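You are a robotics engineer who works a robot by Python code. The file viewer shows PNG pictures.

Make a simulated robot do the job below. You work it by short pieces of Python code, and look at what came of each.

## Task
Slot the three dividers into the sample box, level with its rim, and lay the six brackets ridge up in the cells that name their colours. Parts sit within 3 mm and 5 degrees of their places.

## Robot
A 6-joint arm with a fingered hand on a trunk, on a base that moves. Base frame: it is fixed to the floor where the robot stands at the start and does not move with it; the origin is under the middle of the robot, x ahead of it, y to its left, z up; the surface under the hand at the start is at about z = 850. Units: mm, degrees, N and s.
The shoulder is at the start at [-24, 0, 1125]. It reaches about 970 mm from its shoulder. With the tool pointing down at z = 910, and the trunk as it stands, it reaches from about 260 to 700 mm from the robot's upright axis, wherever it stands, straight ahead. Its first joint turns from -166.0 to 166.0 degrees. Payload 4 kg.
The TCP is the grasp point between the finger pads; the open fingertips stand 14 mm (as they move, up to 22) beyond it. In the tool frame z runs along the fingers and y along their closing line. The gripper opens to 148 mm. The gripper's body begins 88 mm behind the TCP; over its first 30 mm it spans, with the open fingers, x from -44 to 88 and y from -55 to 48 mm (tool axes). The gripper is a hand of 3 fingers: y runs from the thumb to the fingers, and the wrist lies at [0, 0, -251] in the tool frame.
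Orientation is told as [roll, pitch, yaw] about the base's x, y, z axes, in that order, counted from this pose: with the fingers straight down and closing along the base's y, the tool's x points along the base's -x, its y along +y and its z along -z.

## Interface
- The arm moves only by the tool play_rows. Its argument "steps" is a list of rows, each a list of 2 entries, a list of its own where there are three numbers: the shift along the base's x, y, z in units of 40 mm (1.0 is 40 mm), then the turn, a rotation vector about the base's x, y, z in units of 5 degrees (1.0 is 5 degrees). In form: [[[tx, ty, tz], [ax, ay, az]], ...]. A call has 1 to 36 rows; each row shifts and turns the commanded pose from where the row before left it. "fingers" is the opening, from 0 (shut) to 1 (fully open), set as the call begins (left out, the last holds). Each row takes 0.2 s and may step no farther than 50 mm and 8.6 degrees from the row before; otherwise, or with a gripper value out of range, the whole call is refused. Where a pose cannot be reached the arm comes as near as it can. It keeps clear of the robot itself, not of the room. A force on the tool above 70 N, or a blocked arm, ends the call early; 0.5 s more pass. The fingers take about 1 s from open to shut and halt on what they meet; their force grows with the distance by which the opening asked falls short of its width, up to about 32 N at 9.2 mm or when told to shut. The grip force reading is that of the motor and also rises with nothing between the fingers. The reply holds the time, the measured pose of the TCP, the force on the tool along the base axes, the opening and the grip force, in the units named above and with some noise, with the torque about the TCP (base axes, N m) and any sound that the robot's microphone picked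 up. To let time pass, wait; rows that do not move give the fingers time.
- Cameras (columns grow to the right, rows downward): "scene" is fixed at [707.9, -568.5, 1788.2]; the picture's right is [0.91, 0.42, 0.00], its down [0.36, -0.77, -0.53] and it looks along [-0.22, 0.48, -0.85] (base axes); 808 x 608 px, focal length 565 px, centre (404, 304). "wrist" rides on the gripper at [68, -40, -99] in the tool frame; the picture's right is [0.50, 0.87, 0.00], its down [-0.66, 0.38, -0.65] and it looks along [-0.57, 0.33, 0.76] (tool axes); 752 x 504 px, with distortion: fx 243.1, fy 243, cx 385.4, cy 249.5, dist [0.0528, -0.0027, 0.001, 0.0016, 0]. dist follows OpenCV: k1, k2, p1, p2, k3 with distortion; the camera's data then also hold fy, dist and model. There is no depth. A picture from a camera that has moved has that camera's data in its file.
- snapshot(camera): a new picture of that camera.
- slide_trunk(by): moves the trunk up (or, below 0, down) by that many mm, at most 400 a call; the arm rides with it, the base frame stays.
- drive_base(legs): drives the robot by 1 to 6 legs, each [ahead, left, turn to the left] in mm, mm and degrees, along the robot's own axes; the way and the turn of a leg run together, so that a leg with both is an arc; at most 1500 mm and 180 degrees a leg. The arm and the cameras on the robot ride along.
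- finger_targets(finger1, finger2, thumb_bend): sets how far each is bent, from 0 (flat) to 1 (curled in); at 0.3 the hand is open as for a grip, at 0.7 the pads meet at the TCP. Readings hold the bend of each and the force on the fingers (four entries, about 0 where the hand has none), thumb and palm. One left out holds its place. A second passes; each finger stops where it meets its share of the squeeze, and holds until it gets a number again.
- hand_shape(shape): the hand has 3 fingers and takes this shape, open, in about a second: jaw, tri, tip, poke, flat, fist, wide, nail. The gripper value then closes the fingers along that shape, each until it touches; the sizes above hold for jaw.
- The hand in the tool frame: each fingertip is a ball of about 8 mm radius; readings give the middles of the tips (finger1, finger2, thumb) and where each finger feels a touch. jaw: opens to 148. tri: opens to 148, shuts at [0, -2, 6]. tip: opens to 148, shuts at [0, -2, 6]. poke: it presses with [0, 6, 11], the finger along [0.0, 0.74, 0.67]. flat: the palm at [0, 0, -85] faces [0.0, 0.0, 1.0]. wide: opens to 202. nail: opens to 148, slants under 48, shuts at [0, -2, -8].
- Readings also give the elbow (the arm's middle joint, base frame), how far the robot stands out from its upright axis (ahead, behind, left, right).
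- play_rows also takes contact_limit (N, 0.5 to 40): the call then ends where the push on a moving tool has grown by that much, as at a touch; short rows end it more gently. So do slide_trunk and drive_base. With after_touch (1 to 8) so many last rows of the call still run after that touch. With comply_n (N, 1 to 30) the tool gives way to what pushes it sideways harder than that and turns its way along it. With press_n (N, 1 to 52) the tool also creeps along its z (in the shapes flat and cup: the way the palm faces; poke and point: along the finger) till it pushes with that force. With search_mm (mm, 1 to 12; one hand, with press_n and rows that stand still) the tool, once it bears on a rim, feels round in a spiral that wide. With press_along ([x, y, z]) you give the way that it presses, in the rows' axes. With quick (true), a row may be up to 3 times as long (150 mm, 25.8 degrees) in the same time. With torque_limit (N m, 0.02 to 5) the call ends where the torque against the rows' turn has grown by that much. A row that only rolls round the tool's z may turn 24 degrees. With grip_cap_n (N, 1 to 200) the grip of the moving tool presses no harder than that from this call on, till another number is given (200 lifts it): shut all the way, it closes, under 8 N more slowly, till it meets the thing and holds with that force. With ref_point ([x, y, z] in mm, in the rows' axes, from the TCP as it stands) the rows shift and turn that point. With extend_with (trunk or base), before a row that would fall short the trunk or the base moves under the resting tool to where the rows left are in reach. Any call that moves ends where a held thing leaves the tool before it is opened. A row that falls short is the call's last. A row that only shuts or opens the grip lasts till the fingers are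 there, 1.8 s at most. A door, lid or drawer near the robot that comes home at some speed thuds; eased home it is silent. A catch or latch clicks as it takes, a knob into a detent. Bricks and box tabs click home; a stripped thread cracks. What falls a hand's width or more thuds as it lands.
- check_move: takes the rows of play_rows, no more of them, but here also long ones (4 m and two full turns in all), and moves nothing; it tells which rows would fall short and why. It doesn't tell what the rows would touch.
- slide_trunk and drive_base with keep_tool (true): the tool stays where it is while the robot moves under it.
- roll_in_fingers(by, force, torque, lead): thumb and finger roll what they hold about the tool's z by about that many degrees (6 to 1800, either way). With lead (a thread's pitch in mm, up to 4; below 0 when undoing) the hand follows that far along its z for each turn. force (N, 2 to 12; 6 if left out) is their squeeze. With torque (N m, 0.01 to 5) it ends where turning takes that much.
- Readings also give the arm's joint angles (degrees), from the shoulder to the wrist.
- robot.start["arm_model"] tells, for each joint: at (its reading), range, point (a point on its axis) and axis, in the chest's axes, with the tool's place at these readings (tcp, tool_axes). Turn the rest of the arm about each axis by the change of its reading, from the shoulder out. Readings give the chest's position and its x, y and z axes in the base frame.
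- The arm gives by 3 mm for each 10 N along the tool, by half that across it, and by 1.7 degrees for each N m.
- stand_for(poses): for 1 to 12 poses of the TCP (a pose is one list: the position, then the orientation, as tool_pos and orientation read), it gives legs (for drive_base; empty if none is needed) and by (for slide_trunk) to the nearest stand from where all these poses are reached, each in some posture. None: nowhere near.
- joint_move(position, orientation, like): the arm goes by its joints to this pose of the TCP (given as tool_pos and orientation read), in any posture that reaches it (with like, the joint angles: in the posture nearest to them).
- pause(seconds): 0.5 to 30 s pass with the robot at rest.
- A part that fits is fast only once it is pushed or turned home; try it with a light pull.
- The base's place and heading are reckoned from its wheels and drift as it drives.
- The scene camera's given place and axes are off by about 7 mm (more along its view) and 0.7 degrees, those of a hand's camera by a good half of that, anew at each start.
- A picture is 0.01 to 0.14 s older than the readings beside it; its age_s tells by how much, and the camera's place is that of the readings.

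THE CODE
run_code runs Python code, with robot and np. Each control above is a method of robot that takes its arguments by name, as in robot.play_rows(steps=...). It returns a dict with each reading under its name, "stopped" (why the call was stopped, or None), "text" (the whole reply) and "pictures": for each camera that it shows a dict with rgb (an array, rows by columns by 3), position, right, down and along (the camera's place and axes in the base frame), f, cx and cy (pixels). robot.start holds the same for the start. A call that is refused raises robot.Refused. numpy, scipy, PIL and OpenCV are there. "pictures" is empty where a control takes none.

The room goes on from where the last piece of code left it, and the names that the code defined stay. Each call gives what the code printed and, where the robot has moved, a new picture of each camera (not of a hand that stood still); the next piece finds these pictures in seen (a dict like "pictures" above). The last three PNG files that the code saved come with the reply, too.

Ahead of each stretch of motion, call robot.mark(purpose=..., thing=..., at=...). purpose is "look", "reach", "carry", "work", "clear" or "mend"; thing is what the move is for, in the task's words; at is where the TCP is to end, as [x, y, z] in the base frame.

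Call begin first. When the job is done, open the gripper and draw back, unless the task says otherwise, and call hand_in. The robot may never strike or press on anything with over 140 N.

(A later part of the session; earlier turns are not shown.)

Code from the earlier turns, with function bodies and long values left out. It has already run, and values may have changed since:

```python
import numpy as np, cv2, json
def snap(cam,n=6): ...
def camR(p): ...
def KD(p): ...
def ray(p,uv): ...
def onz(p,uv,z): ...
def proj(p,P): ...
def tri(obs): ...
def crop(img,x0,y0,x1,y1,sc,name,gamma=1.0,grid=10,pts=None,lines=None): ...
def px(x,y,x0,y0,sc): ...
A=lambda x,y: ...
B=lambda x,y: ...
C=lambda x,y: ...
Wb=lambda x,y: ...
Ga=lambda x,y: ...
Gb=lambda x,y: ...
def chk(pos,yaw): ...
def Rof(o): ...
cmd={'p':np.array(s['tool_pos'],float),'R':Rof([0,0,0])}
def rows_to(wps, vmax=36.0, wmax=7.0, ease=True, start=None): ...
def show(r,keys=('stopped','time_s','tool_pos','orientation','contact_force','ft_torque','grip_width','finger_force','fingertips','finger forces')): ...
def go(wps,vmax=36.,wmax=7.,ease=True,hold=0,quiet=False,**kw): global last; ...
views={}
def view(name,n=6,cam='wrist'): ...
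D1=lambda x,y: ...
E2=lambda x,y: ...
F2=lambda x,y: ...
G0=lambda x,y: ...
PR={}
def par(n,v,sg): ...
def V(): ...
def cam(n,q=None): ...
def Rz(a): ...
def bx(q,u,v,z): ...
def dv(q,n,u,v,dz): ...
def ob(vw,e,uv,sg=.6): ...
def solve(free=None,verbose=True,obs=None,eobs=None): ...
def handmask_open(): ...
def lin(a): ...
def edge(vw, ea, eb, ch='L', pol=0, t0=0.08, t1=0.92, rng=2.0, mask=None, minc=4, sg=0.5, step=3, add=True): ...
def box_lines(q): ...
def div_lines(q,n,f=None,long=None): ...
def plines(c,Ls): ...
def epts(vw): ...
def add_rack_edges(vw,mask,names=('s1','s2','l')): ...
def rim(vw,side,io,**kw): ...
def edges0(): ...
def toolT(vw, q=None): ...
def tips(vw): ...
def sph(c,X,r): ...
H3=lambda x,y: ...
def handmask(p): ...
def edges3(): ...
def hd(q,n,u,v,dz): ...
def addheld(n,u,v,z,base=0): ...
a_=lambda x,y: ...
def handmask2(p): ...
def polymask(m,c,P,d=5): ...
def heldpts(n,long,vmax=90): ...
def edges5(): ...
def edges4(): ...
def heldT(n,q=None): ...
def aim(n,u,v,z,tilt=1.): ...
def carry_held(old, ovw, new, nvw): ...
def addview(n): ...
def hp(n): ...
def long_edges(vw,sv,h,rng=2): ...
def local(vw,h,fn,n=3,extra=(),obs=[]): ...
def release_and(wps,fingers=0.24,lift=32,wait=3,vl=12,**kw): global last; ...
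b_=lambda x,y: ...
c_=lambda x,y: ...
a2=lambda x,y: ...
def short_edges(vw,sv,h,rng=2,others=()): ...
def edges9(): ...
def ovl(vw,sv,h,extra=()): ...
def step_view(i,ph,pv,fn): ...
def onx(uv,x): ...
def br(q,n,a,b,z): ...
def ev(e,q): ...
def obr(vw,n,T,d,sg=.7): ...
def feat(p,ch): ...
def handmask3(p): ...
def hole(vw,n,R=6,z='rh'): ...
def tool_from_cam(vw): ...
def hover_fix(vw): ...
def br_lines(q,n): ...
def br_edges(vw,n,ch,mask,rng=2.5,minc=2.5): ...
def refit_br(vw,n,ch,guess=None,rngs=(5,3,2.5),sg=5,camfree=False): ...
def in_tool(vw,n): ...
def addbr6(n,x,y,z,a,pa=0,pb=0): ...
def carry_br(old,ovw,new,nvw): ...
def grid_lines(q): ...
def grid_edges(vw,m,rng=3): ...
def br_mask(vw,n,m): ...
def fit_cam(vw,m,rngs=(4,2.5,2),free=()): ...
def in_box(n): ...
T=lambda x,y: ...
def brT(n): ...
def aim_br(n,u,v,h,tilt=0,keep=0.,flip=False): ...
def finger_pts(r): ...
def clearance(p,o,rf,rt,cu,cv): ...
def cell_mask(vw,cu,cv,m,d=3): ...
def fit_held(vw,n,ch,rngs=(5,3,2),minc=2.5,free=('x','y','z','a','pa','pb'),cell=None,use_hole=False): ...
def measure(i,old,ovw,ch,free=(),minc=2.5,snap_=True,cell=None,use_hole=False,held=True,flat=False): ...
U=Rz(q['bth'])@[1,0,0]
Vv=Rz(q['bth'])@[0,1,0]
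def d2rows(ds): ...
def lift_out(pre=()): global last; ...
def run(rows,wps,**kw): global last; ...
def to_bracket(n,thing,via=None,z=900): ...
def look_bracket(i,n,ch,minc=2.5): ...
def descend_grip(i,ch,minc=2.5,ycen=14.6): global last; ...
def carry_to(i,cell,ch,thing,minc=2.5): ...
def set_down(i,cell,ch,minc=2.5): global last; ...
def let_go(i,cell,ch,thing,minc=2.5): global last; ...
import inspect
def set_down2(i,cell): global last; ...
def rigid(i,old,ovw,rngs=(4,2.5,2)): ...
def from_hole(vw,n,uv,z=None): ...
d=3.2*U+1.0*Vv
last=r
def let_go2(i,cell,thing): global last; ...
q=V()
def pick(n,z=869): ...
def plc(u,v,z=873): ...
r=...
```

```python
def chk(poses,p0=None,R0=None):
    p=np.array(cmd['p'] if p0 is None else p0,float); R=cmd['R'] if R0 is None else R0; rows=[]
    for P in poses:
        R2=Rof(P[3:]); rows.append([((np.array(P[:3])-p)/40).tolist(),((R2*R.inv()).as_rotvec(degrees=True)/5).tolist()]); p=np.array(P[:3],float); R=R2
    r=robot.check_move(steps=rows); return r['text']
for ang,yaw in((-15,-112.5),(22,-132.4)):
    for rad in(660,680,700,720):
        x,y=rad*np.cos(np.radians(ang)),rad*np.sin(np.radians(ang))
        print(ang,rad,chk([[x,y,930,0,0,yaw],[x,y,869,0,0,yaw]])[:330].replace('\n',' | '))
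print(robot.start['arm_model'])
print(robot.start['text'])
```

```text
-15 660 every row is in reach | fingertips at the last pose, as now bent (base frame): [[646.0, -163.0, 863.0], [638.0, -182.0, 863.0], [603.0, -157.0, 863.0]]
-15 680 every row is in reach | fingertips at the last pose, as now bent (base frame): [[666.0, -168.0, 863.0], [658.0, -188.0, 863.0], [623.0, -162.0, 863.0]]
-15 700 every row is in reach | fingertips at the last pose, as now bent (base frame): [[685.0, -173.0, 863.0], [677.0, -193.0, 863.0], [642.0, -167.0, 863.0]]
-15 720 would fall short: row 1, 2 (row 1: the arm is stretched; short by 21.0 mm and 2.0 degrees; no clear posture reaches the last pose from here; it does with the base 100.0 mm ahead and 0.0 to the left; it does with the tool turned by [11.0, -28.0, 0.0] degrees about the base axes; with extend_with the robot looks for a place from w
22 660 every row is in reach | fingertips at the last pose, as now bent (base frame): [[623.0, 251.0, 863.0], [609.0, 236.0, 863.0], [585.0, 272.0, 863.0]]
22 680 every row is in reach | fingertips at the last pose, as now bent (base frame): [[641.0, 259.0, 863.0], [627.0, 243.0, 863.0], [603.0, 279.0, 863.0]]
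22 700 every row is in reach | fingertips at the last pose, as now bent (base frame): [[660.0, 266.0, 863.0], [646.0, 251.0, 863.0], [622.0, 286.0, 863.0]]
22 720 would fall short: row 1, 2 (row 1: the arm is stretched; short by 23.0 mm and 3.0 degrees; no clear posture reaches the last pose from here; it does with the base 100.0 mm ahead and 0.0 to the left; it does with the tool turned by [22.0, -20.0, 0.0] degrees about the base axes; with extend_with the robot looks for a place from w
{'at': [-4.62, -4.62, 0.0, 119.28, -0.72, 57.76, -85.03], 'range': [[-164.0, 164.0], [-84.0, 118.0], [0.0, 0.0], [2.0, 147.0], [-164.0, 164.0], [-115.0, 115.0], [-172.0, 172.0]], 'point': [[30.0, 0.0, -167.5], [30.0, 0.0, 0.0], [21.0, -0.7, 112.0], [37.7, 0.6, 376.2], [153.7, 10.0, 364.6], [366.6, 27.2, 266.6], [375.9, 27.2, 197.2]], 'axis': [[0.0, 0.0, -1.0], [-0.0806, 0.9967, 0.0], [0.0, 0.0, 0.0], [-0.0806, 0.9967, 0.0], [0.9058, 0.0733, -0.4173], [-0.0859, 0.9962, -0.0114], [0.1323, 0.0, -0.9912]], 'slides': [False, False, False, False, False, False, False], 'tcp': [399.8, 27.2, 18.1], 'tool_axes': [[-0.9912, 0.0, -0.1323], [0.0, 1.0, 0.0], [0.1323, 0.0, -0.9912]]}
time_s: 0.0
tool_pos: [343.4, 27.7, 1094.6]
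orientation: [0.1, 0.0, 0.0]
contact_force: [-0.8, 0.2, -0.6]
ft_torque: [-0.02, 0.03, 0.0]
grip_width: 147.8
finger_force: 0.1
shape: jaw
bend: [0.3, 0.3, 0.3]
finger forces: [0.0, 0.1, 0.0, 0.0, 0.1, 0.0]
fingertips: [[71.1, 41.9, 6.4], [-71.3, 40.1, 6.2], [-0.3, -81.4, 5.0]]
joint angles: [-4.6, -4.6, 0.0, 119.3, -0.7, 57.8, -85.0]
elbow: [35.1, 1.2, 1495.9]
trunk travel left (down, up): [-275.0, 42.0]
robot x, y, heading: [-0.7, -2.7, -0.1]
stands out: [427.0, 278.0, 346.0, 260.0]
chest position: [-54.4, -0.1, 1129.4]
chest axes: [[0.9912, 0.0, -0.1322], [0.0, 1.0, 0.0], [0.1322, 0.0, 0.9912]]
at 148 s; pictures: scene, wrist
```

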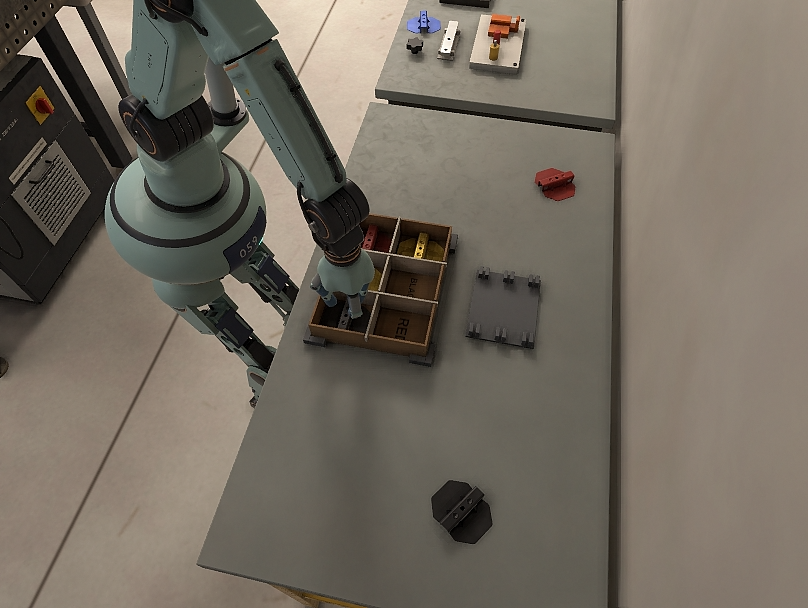

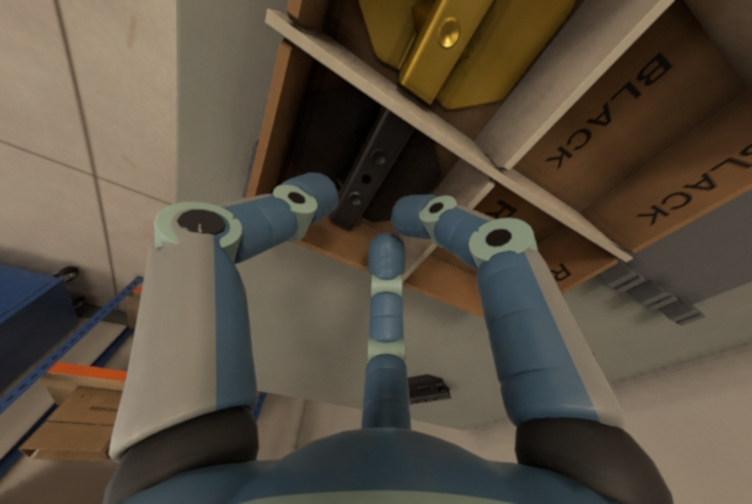

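```python
print(list(views.keys()))
c=cam('S51') if 'S51' in PR else views['S51']
pts=[]
L=[]
for z in (0,):
    P=np.array([[278,260,z],[278,-260,z],[-278,-260,z],[-278,260,z],[278,260,z]],float); L+= [P]
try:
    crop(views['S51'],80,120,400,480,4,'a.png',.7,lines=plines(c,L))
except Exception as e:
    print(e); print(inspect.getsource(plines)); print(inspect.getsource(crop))
crop(views['S51'],150,480,470,608,4,'b.png',.7)
```

```text
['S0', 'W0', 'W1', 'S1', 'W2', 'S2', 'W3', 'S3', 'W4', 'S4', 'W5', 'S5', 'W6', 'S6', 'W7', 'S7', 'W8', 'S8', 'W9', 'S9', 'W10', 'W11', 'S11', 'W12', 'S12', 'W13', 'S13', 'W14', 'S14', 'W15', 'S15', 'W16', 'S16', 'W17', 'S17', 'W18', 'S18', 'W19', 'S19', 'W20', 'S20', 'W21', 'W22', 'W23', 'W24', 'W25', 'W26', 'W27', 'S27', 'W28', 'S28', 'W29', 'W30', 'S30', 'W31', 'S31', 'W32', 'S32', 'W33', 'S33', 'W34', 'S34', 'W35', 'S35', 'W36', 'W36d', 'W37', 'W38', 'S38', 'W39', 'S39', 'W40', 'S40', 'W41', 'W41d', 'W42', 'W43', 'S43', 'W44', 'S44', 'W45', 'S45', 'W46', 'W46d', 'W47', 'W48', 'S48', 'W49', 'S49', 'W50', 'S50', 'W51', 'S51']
at 148 s; pictures: a.png, b.png
```

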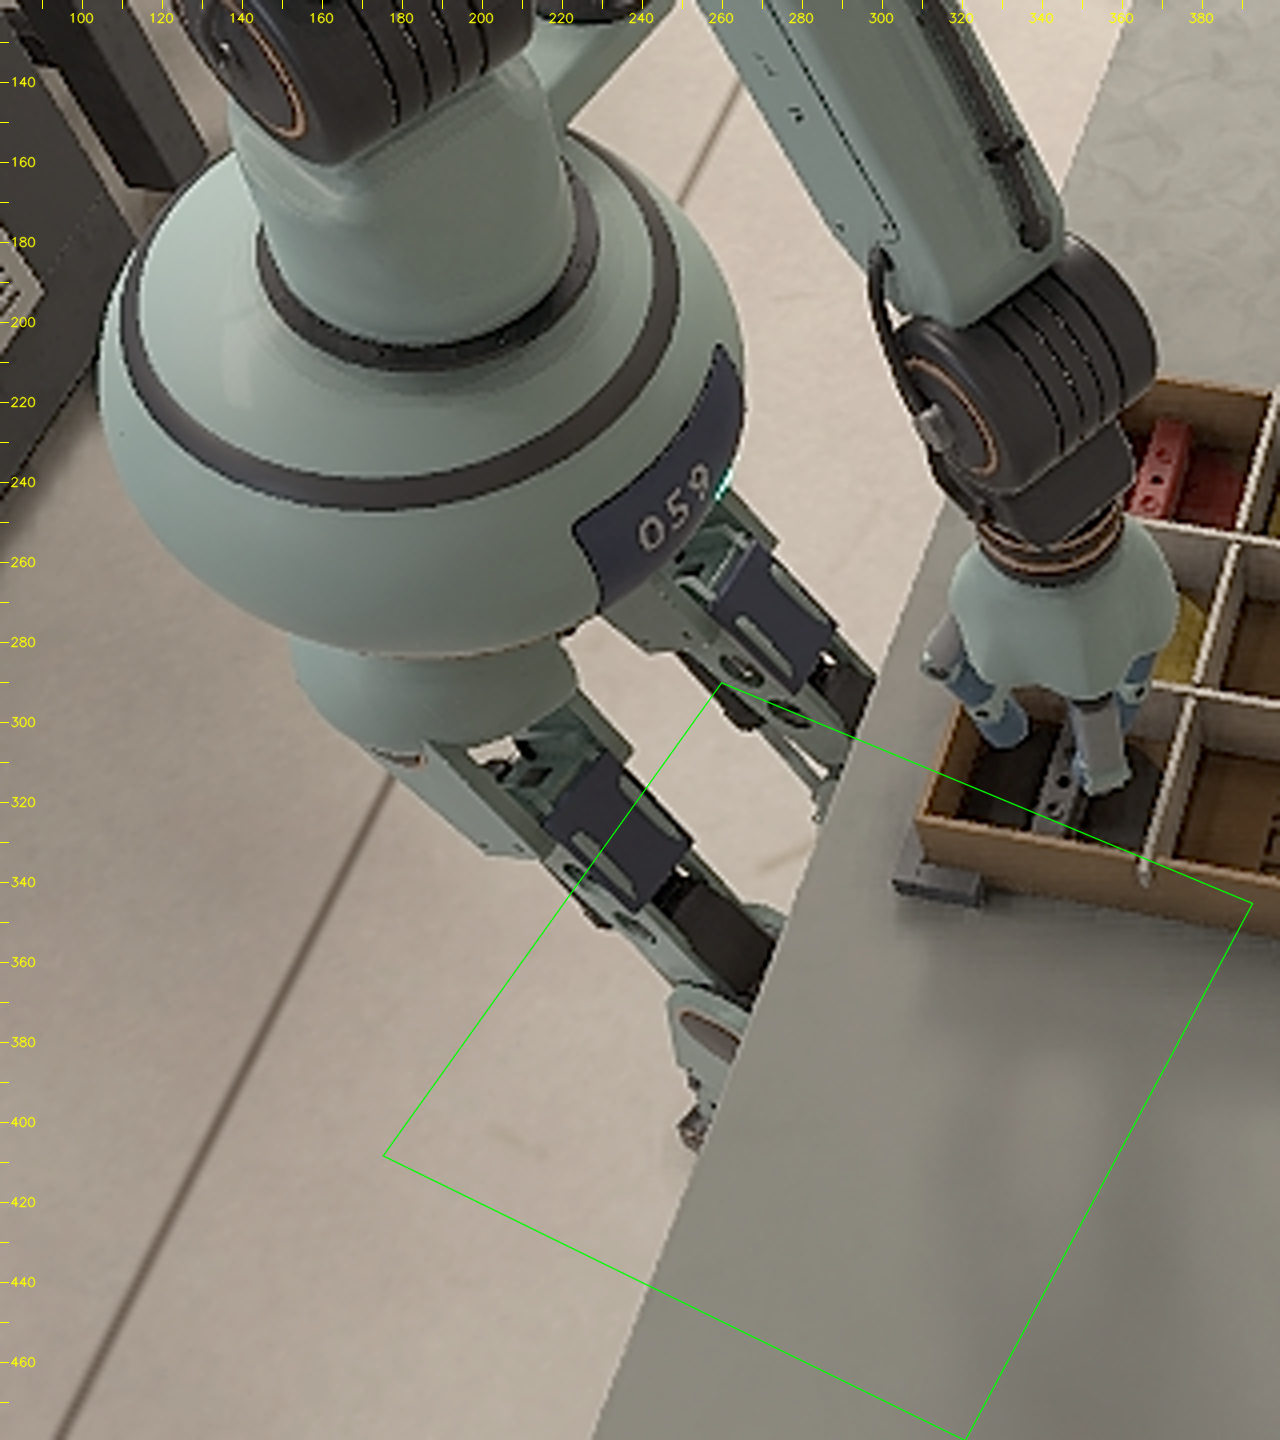

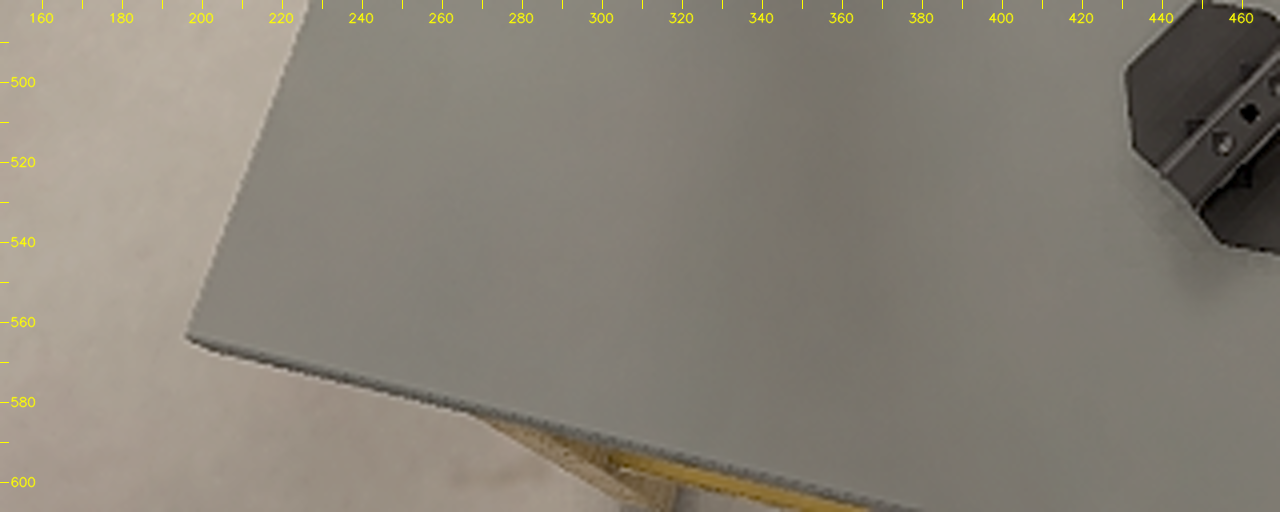

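```python
leg=np.array([90.,-180.])
g=np.array(pick('kR',935)); e=g[:3]-np.r_[leg,0]
print(chk([[*e,0,0,g[5]]]))
robot.mark(purpose='reach',thing='black bracket',at=[g[0],g[1],869])
p0=cmd['p'].copy()
go([(p0+(e-p0)*.12+[0,0,17],[0,0,-81]),(p0+(e-p0)*.6+[0,0,14],[0,0,-98]),(e,[0,0,g[5]])],vmax=34)
r=robot.drive_base(legs=[[leg[0],leg[1],0]]); last=r; print(r['text'])
```

```text
every row is in reach
fingertips at the last pose, as now bent (base frame): [[634.0, -162.0, 929.0], [626.0, -181.0, 929.0], [591.0, -156.0, 929.0]]
{'stopped': None, 'time_s': 150.6, 'tool_pos': [625.2, -170.3, 935.9], 'orientation': [-0.1, 0.1, -112.3], 'contact_force': [0.5, 0.0, -0.6], 'ft_torque': [-0.01, 0.01, -0.01], 'grip_width': 28.1, 'finger_force': 0.1, 'fingertips': [[10.3, 5.8, 5.2], [-9.8, 6.8, 6.4], [-0.7, -36.1, 6.4]], 'finger forces': [0.0, 0.1, 0.0, 0.0, 0.0, 0.0]}
["joints allow a turn about the tool's z of: [160.0, -180.0]"]
time_s: 152.9
tool_pos: [714.7, -352.3, 935.8]
orientation: [0.0, 0.0, -112.6]
contact_force: [-0.5, 0.5, -0.1]
ft_torque: [0.0, 0.0, -0.01]
grip_width: 28.1
finger_force: 0.1
shape: fingers
bend: [0.68, 0.68, 0.55]
finger forces: [0.0, 0.1, 0.1, 0.0, 0.1, 0.0]
fingertips: [[10.3, 5.8, 5.2], [-9.8, 6.8, 6.4], [-0.7, -36.1, 6.4]]
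joint angles: [15.0, 50.9, 0.0, 55.4, 2.2, 66.2, 6.9]
elbow: [393.8, -265.6, 1290.3]
trunk travel left (down, up): [-275.0, 42.0]
robot x, y, heading: [93.2, -181.0, -0.1]
stands out: [674.0, 278.0, 347.0, 260.0]
chest position: [37.7, -179.7, 1128.3]
chest axes: [[0.9912, -0.0021, -0.1321], [0.002, 1.0, -0.0007], [0.1321, 0.0004, 0.9912]]
at 153 s; pictures: scene, wrist
```

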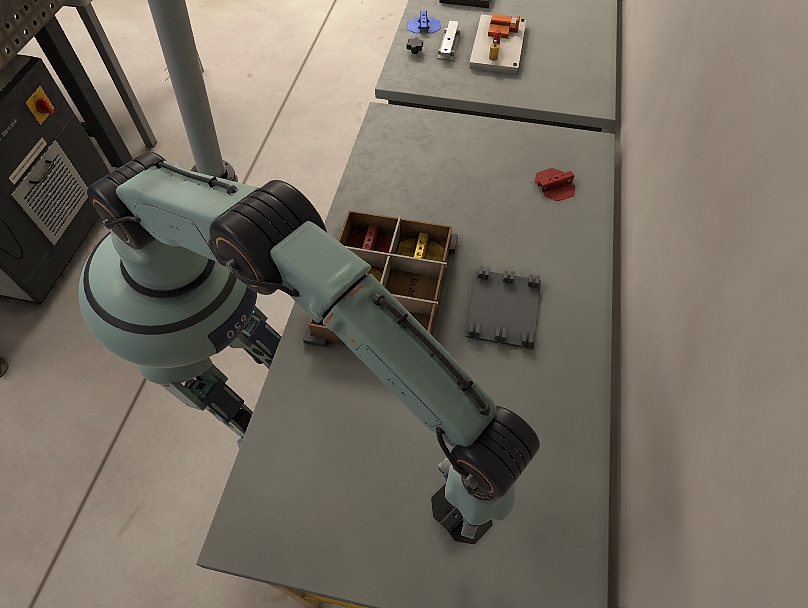

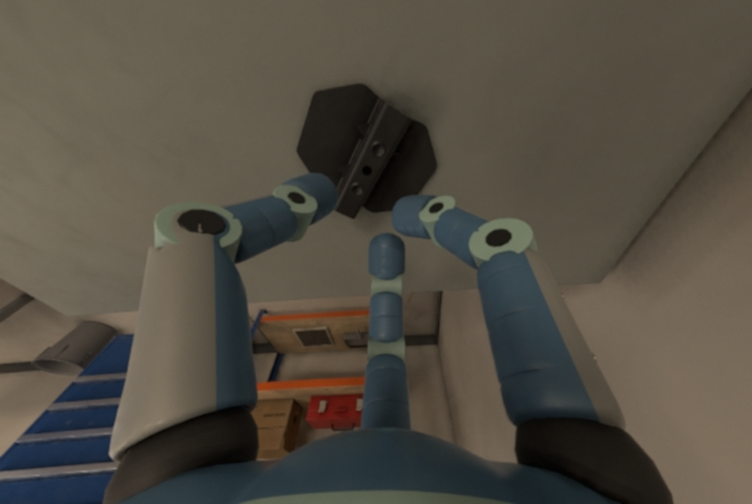

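```python
cmd['p']=np.array(last['tool_pos'],float); cmd['R']=Rof([0,0,last['orientation'][2]])
look_bracket(52,'kR','L')
q=V(); print([q['kR'+k] for k in 'xya'])
```

```text
rms 0.31267183590639575
b52x=702.42(0.08), b52y=-347.08(0.10), b52z=848.81(0.25), b52a=-22.01(0.22), b52pa=0.22(0.20), b52pb=-0.06(0.18)
bracket in tool [ -1.7 -14.5  86.7] yaw -0.6 tilt a,b [ 0.1 -0.2]
[np.float64(701.4411562531096), np.float64(-344.05000641718334), np.float64(-22.500001938164413)]
at 153 s; pictures: a.png
```

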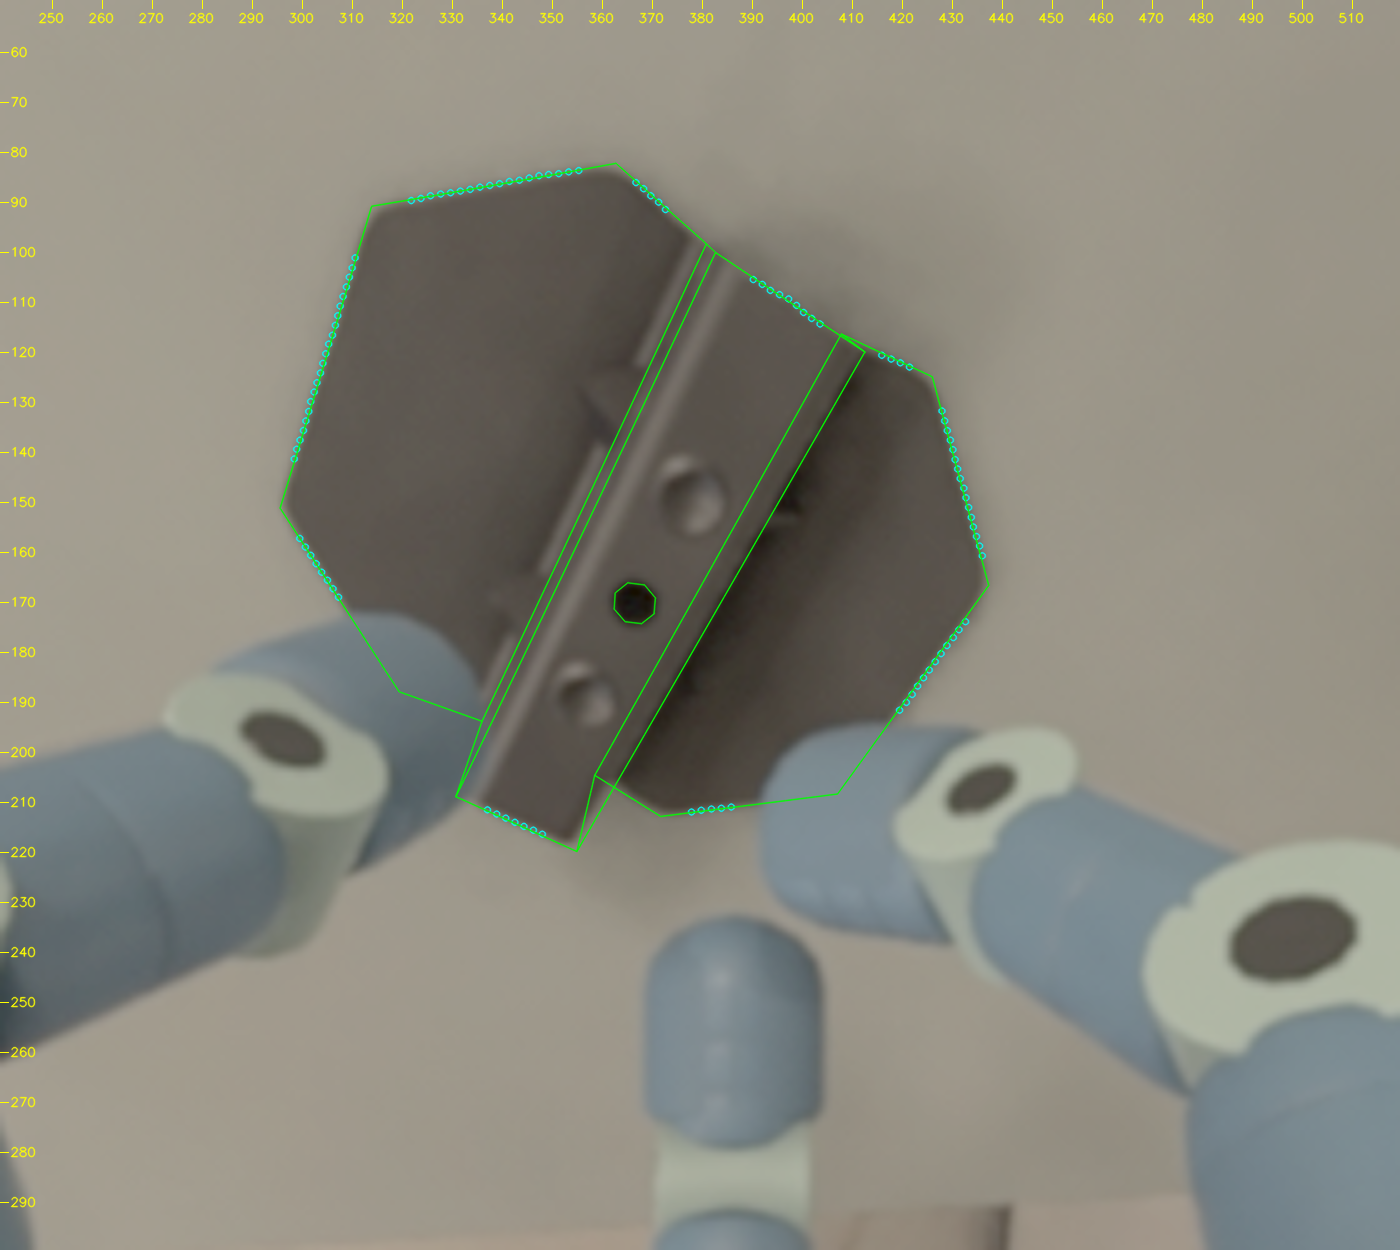

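```python
def descend(i,ch,ycen=15,zg=19.8):
    vw=f'W{i}'; n=f'b{i}'; q=V(); R,p=tool_from_cam(vw)
    want=br(q,n,ycen,0,zg); d=want-p; yaw=cmd['R'].as_euler('xyz',degrees=True)[2]
    a=R.T@(br(q,n,1,0,0)-br(q,n,0,0,0)); yaw+=np.degrees(np.arctan2(a[0],a[1])); print('move',d,'yaw',yaw)
    e=cmd['p']+d
    r=go([(e+[0,0,22],[0,0,yaw]),(e,[0,0,yaw])],vmax=6,contact_limit=3)
    return refit(i,ch)
def refit(i,ch):
    j=i+1; n=f'b{i}'; view(f'W{j}'); addview(f'W{j}'); q=V(); addbr6(f'b{j}',*br(q,n,0,0,0),q[n+'a'])
    for k,sg in(('z',1.5),('pa',1.),('pb',1.)): PR[f'b{j}'+k][2]=sg
    e=fit_held(f'W{j}',f'b{j}',ch,use_hole=True); c=in_tool(f'W{j}',f'b{j}')
    crop(views[f'W{j}'],240,70,520,320,4,'a.png',.5,lines=plines(cam(f'W{j}'),br_lines(V(),f'b{j}')),pts=e)
    return c
c=descend(52,'L')
```

```text
move [  0.1  -1.8 -66.9] yaw -111.97839600177284
{'stopped': None, 'time_s': 156.4, 'tool_pos': [714.9, -353.2, 867.4], 'orientation': [0.1, 0.0, -112.3], 'contact_force': [-0.1, -0.1, 1.0], 'ft_torque': [-0.01, 0.0, -0.01], 'grip_width': 28.1, 'finger_force': 0.0, 'fingertips': [[10.3, 5.8, 5.2], [-9.8, 6.8, 6.4], [-0.7, -36.1, 6.4]], 'finger forces': [0.0, 0.0, 0.1, 0.1, 0.0, 0.0]}
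["joints allow a turn about the tool's z of: [160.0, -170.0]"]
rms 0.5287161203242133
b53x=700.76(0.08), b53y=-347.44(0.08), b53z=849.95(0.15), b53a=-22.17(0.16), b53pa=0.40(0.19), b53pb=-0.01(0.30)
bracket in tool [  0.5 -15.6  18.4] yaw -0.0 tilt a,b [ 0.1 -0.4]
at 156 s; pictures: scene, wrist, a.png
```

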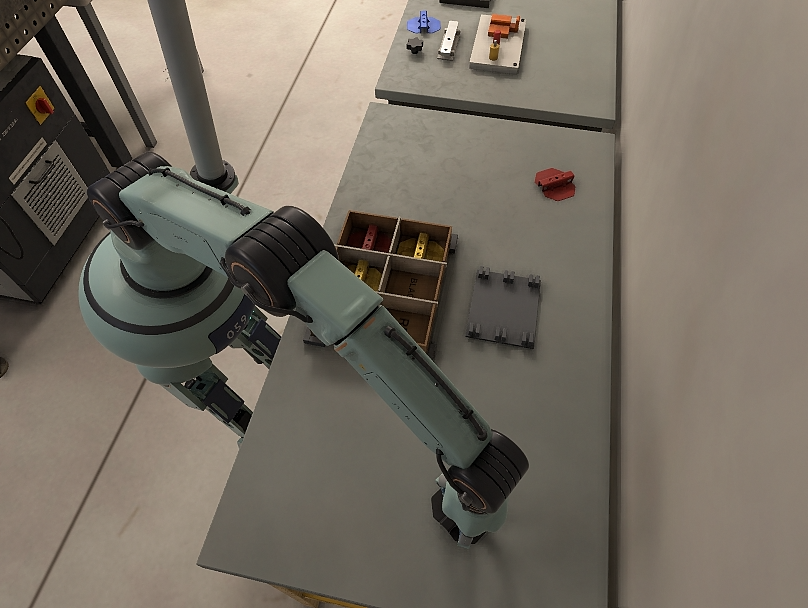

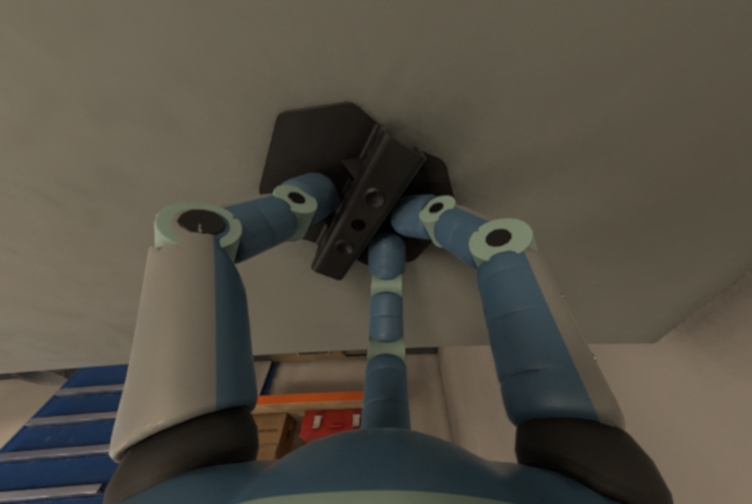

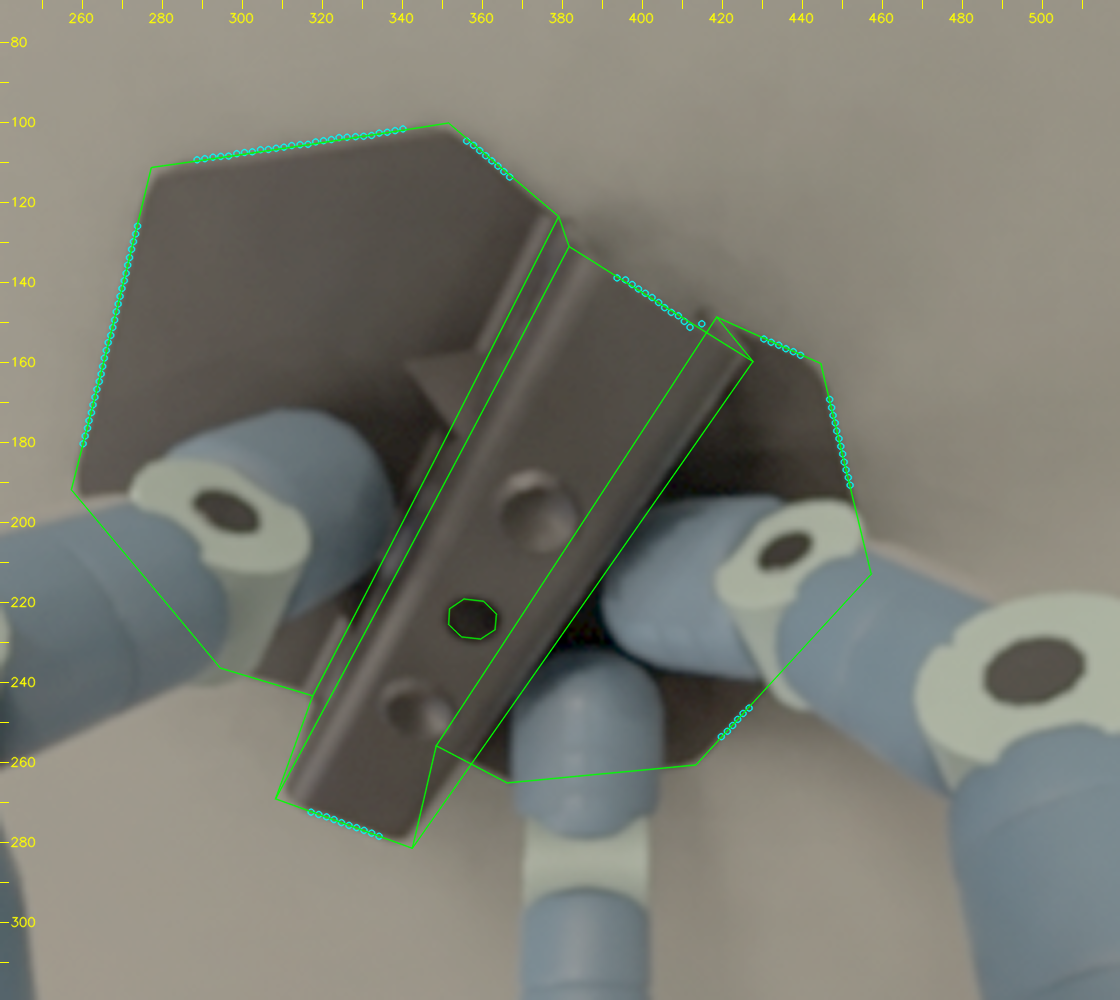

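```python
def close_on(i,ch):
    global last
    r=robot.finger_targets(finger1=.71,finger2=.71,thumb_bend=.61); last=r; show(r); print(r['bend'])
    j=i+1; n=f'b{i}'; view(f'W{j}'); addview(f'W{j}'); q=V(); addbr6(f'b{j}',*br(q,n,4,0,0),q[n+'a'])
    for k,sg in(('z',1.5),('pa',1.5),('pb',2)): PR[f'b{j}'+k][2]=sg
    e=fit_held(f'W{j}',f'b{j}',ch,use_hole=True); c=in_tool(f'W{j}',f'b{j}')
    crop(views[f'W{j}'],240,70,520,320,4,'a.png',.5,lines=plines(cam(f'W{j}'),br_lines(V(),f'b{j}')),pts=e)
close_on(53,'L')
```

```text
{'stopped': None, 'time_s': 157.7, 'tool_pos': [715.0, -353.2, 867.4], 'orientation': [0.1, 0.0, -112.3], 'contact_force': [-0.2, -0.8, 0.2], 'ft_torque': [-0.01, 0.01, 0.01], 'grip_width': 17.1, 'finger_force': 10.6, 'fingertips': [[5.8, 5.4, 5.8], [-6.7, 3.8, 6.0], [0.1, -26.6, 7.4]], 'finger forces': [5.6, 6.1, 0.1, 0.1, 8.9, 0.1]}
['mean force: [-0.42, -0.02, 0.02]', 'touch: [[4.9, 1.2, 5.1], [-5.3, 0.9, 5.6], [-0.1, -21.2, 6.6]]']
[0.7, 0.7, 0.61]
rms 0.482635411216978
b54x=705.59(0.08), b54y=-349.45(0.08), b54z=849.90(0.16), b54a=-21.95(0.17), b54pa=0.32(0.19), b54pb=-0.19(0.33)
bracket in tool [  0.4 -10.4  18.5] yaw -0.2 tilt a,b [-0.1 -0.3]
at 158 s; pictures: scene, wrist, a.png
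```

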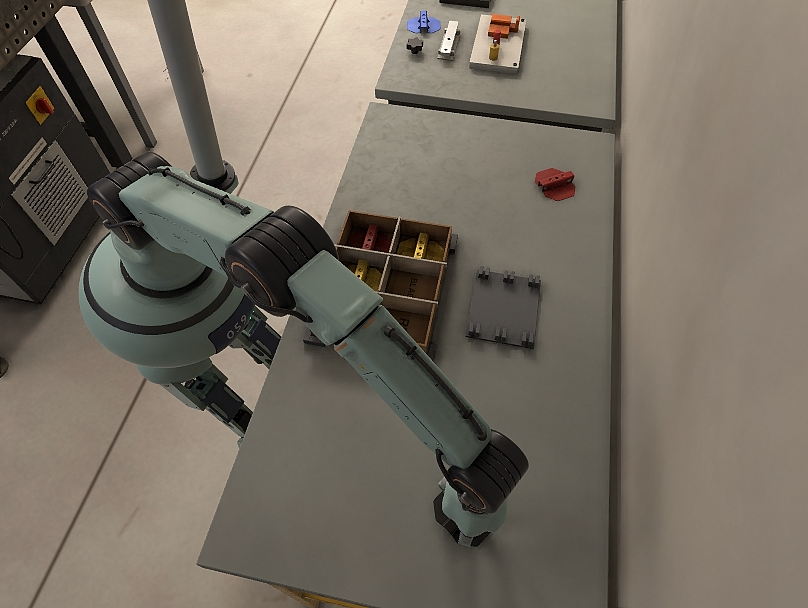

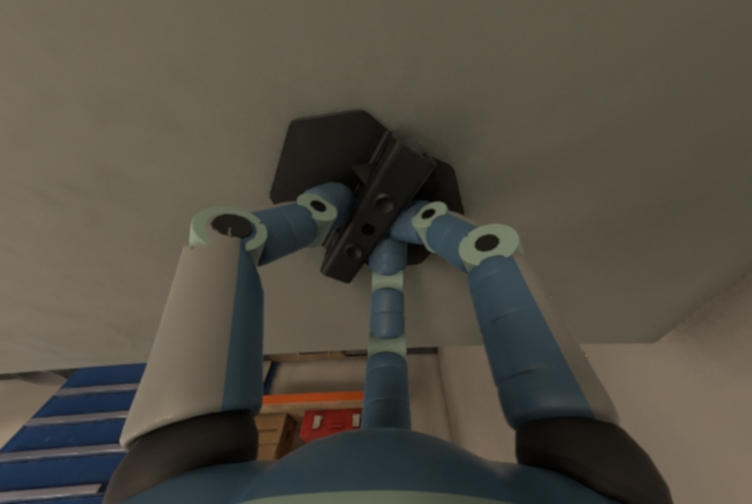

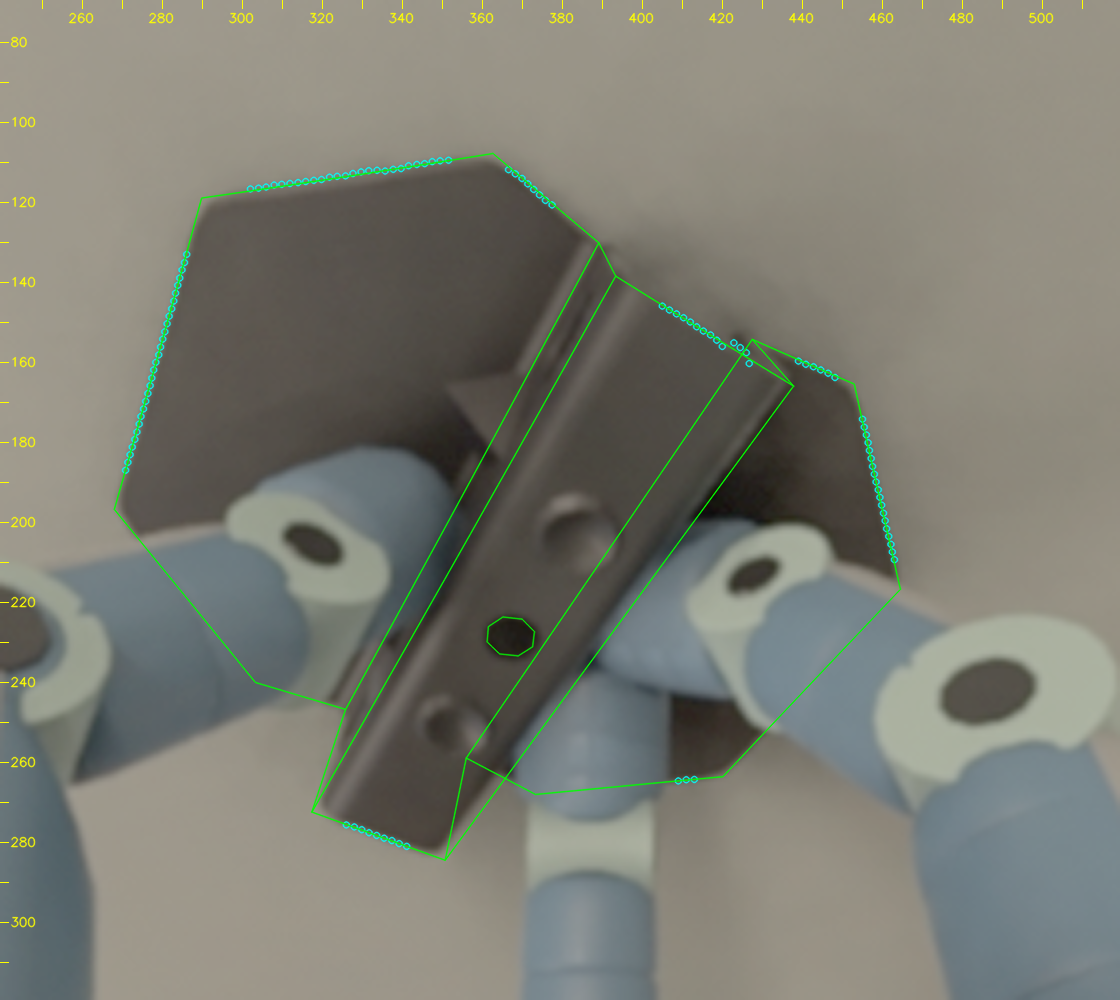

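```python
def carry2(i,cell,thing,off=(0,0),h=60):
    n=f'b{i}'; hover_fix(f'W{i}')
    p,o=aim_br(n,cell[0],cell[1],h,keep=1.); o=np.array([0,0,o[2]]); p=p+np.r_[off,0]
    robot.mark(purpose='carry',thing=thing,at=[p[0],p[1],p[2]-h])
    p0=cmd['p'].copy(); y0=cmd['R'].as_euler('xyz',degrees=True)[2]; d=p-p0; d[2]=0; L=np.linalg.norm(d); d/=L
    f=lambda t_:[0,0,y0+(o[2]-y0)*t_]
    wps=[(p0+[0,0,22],f(0)),(p0+d*25+[0,0,58],f(.08)),(np.r_[(p0+d*max(70,L*.4))[:2],950],f(.45)),(p-d*25+[0,0,11],f(1)),(p,f(1))]
    t=chk([[*a,*b] for a,b in wps]); print(t[:200])
    if not t.startswith('every'): return
    go(wps,vmax=28,wmax=6)
carry2(54,(54,0),'black bracket',off=(0,-2))
view('W55'); view('S55',cam='scene'); addview('W55'); carry_br('b54','W54','b55','W55'); q=V()
crop(views['W55'],120,0,680,400,2,'a.png',.5,lines=plines(cam('W55'),br_lines(q,'b55')+grid_lines(q)))
print([k for k in PR if k[0]=='b' and not k[1].isdigit()])
```

```text
offset [ 0.2  0.6 -1. ]
every row is in reach
fingertips at the last pose, as now bent (base frame): [[467.0, 14.0, 926.0], [470.0, 1.0, 926.0], [438.0, 1.0, 925.0]]
{'stopped': None, 'time_s': 162.1, 'tool_pos': [462.5, 5.5, 930.3], 'orientation': [-0.1, -0.2, -77.1], 'contact_force': [-0.1, -0.1, -1.9], 'ft_torque': [0.01, -0.05, -0.01], 'grip_width': 17.0, 'finger_force': 10.4, 'fingertips': [[5.8, 5.4, 5.8], [-6.7, 3.8, 6.0], [0.1, -26.6, 7.4]], 'finger forces': [5.9, 6.5, 0.1, 0.1, 9.3, 0.0]}
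['touch: [[5.0, 0.4, 6.9], [-5.3, 0.0, 6.4], [-0.2, -21.2, 7.0]]', "joints allow a turn about the tool's z of: [150.0, -190.0]"]
['bx', 'by', 'bth']
at 162 s; pictures: scene, wrist, a.png
```

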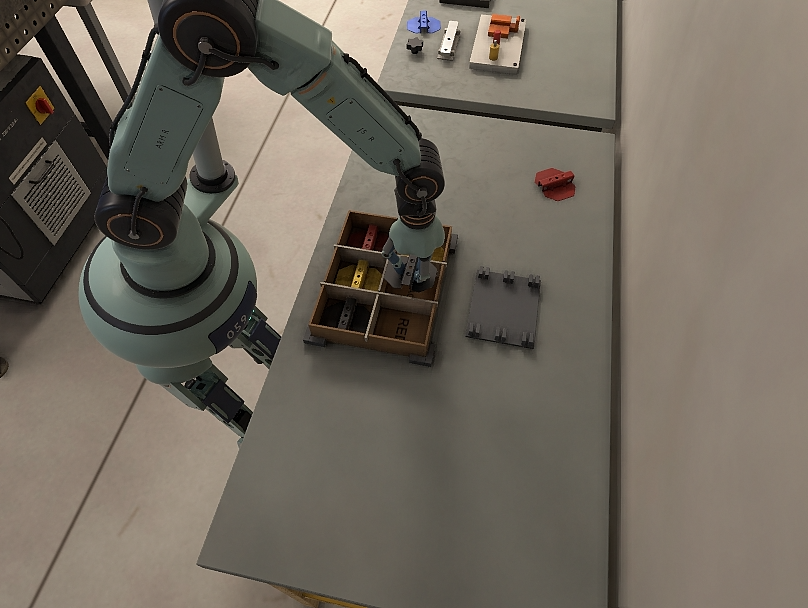

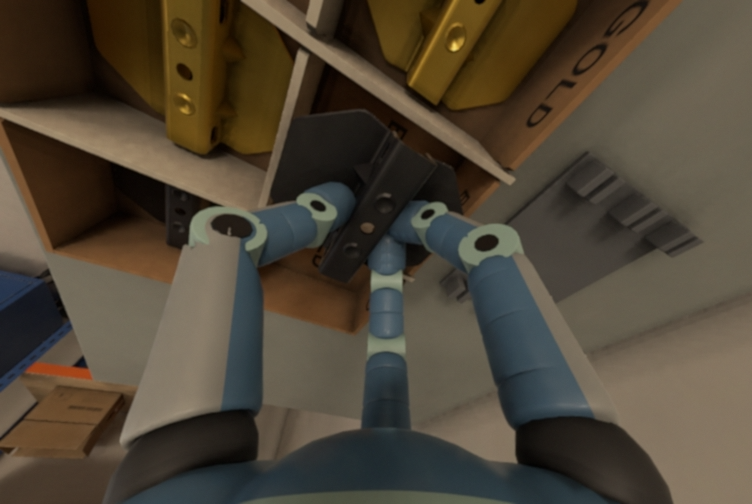

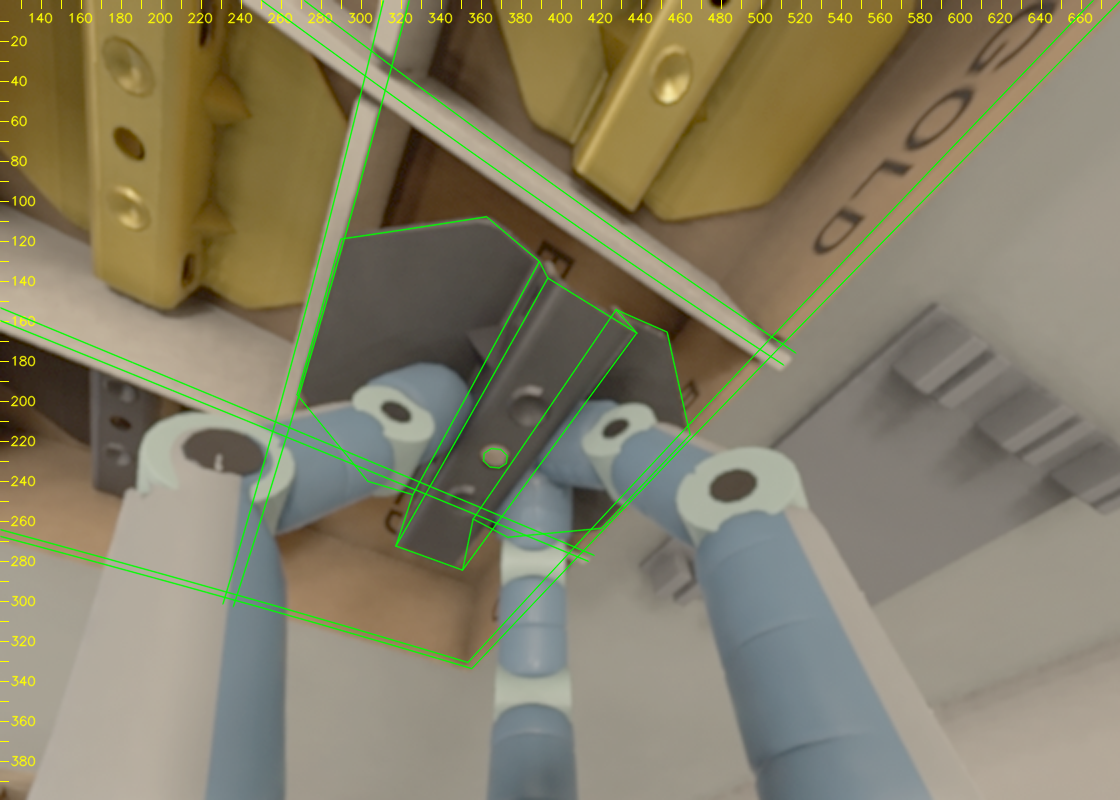

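```python
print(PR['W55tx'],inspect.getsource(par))
def reloc(vw,old,ovw,n,t0=(0,0,0),sg=3.,rngs=(4,2.5,2)):
    for k,v in zip('xyz',t0): PR[vw+'t'+k]=[v,v,sg if k!='z' else 1.5]
    PR[vw+'rz'][2]=.5; PR[vw+'rx'][2]=.2; PR[vw+'ry'][2]=.2
    carry_br(old,ovw,n,vw); m=br_mask(vw,n,handmask3(views[vw])); e1=fit_cam(vw,m,rngs=rngs)
    carry_br(old,ovw,n,vw); in_tool(vw,n); w=in_box(n); q=V()
    crop(views[vw],0,0,720,360,2,'b.png',.5,lines=plines(cam(vw),br_lines(q,n)+grid_lines(q)),pts=e1)
    crop(views[vw],220,40,540,340,4,'a.png',.5,lines=plines(cam(vw),br_lines(q,n)+grid_lines(q)),pts=e1)
    return w
w=reloc('W55','b54','W54','b55',t0=1.7*U+1.7*Vv)
```

```text
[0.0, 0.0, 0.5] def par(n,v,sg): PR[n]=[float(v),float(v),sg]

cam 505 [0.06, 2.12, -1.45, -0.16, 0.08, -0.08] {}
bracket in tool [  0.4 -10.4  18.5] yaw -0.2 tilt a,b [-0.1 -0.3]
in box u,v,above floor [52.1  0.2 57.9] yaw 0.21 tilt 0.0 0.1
at 162 s; pictures: b.png, a.png
```

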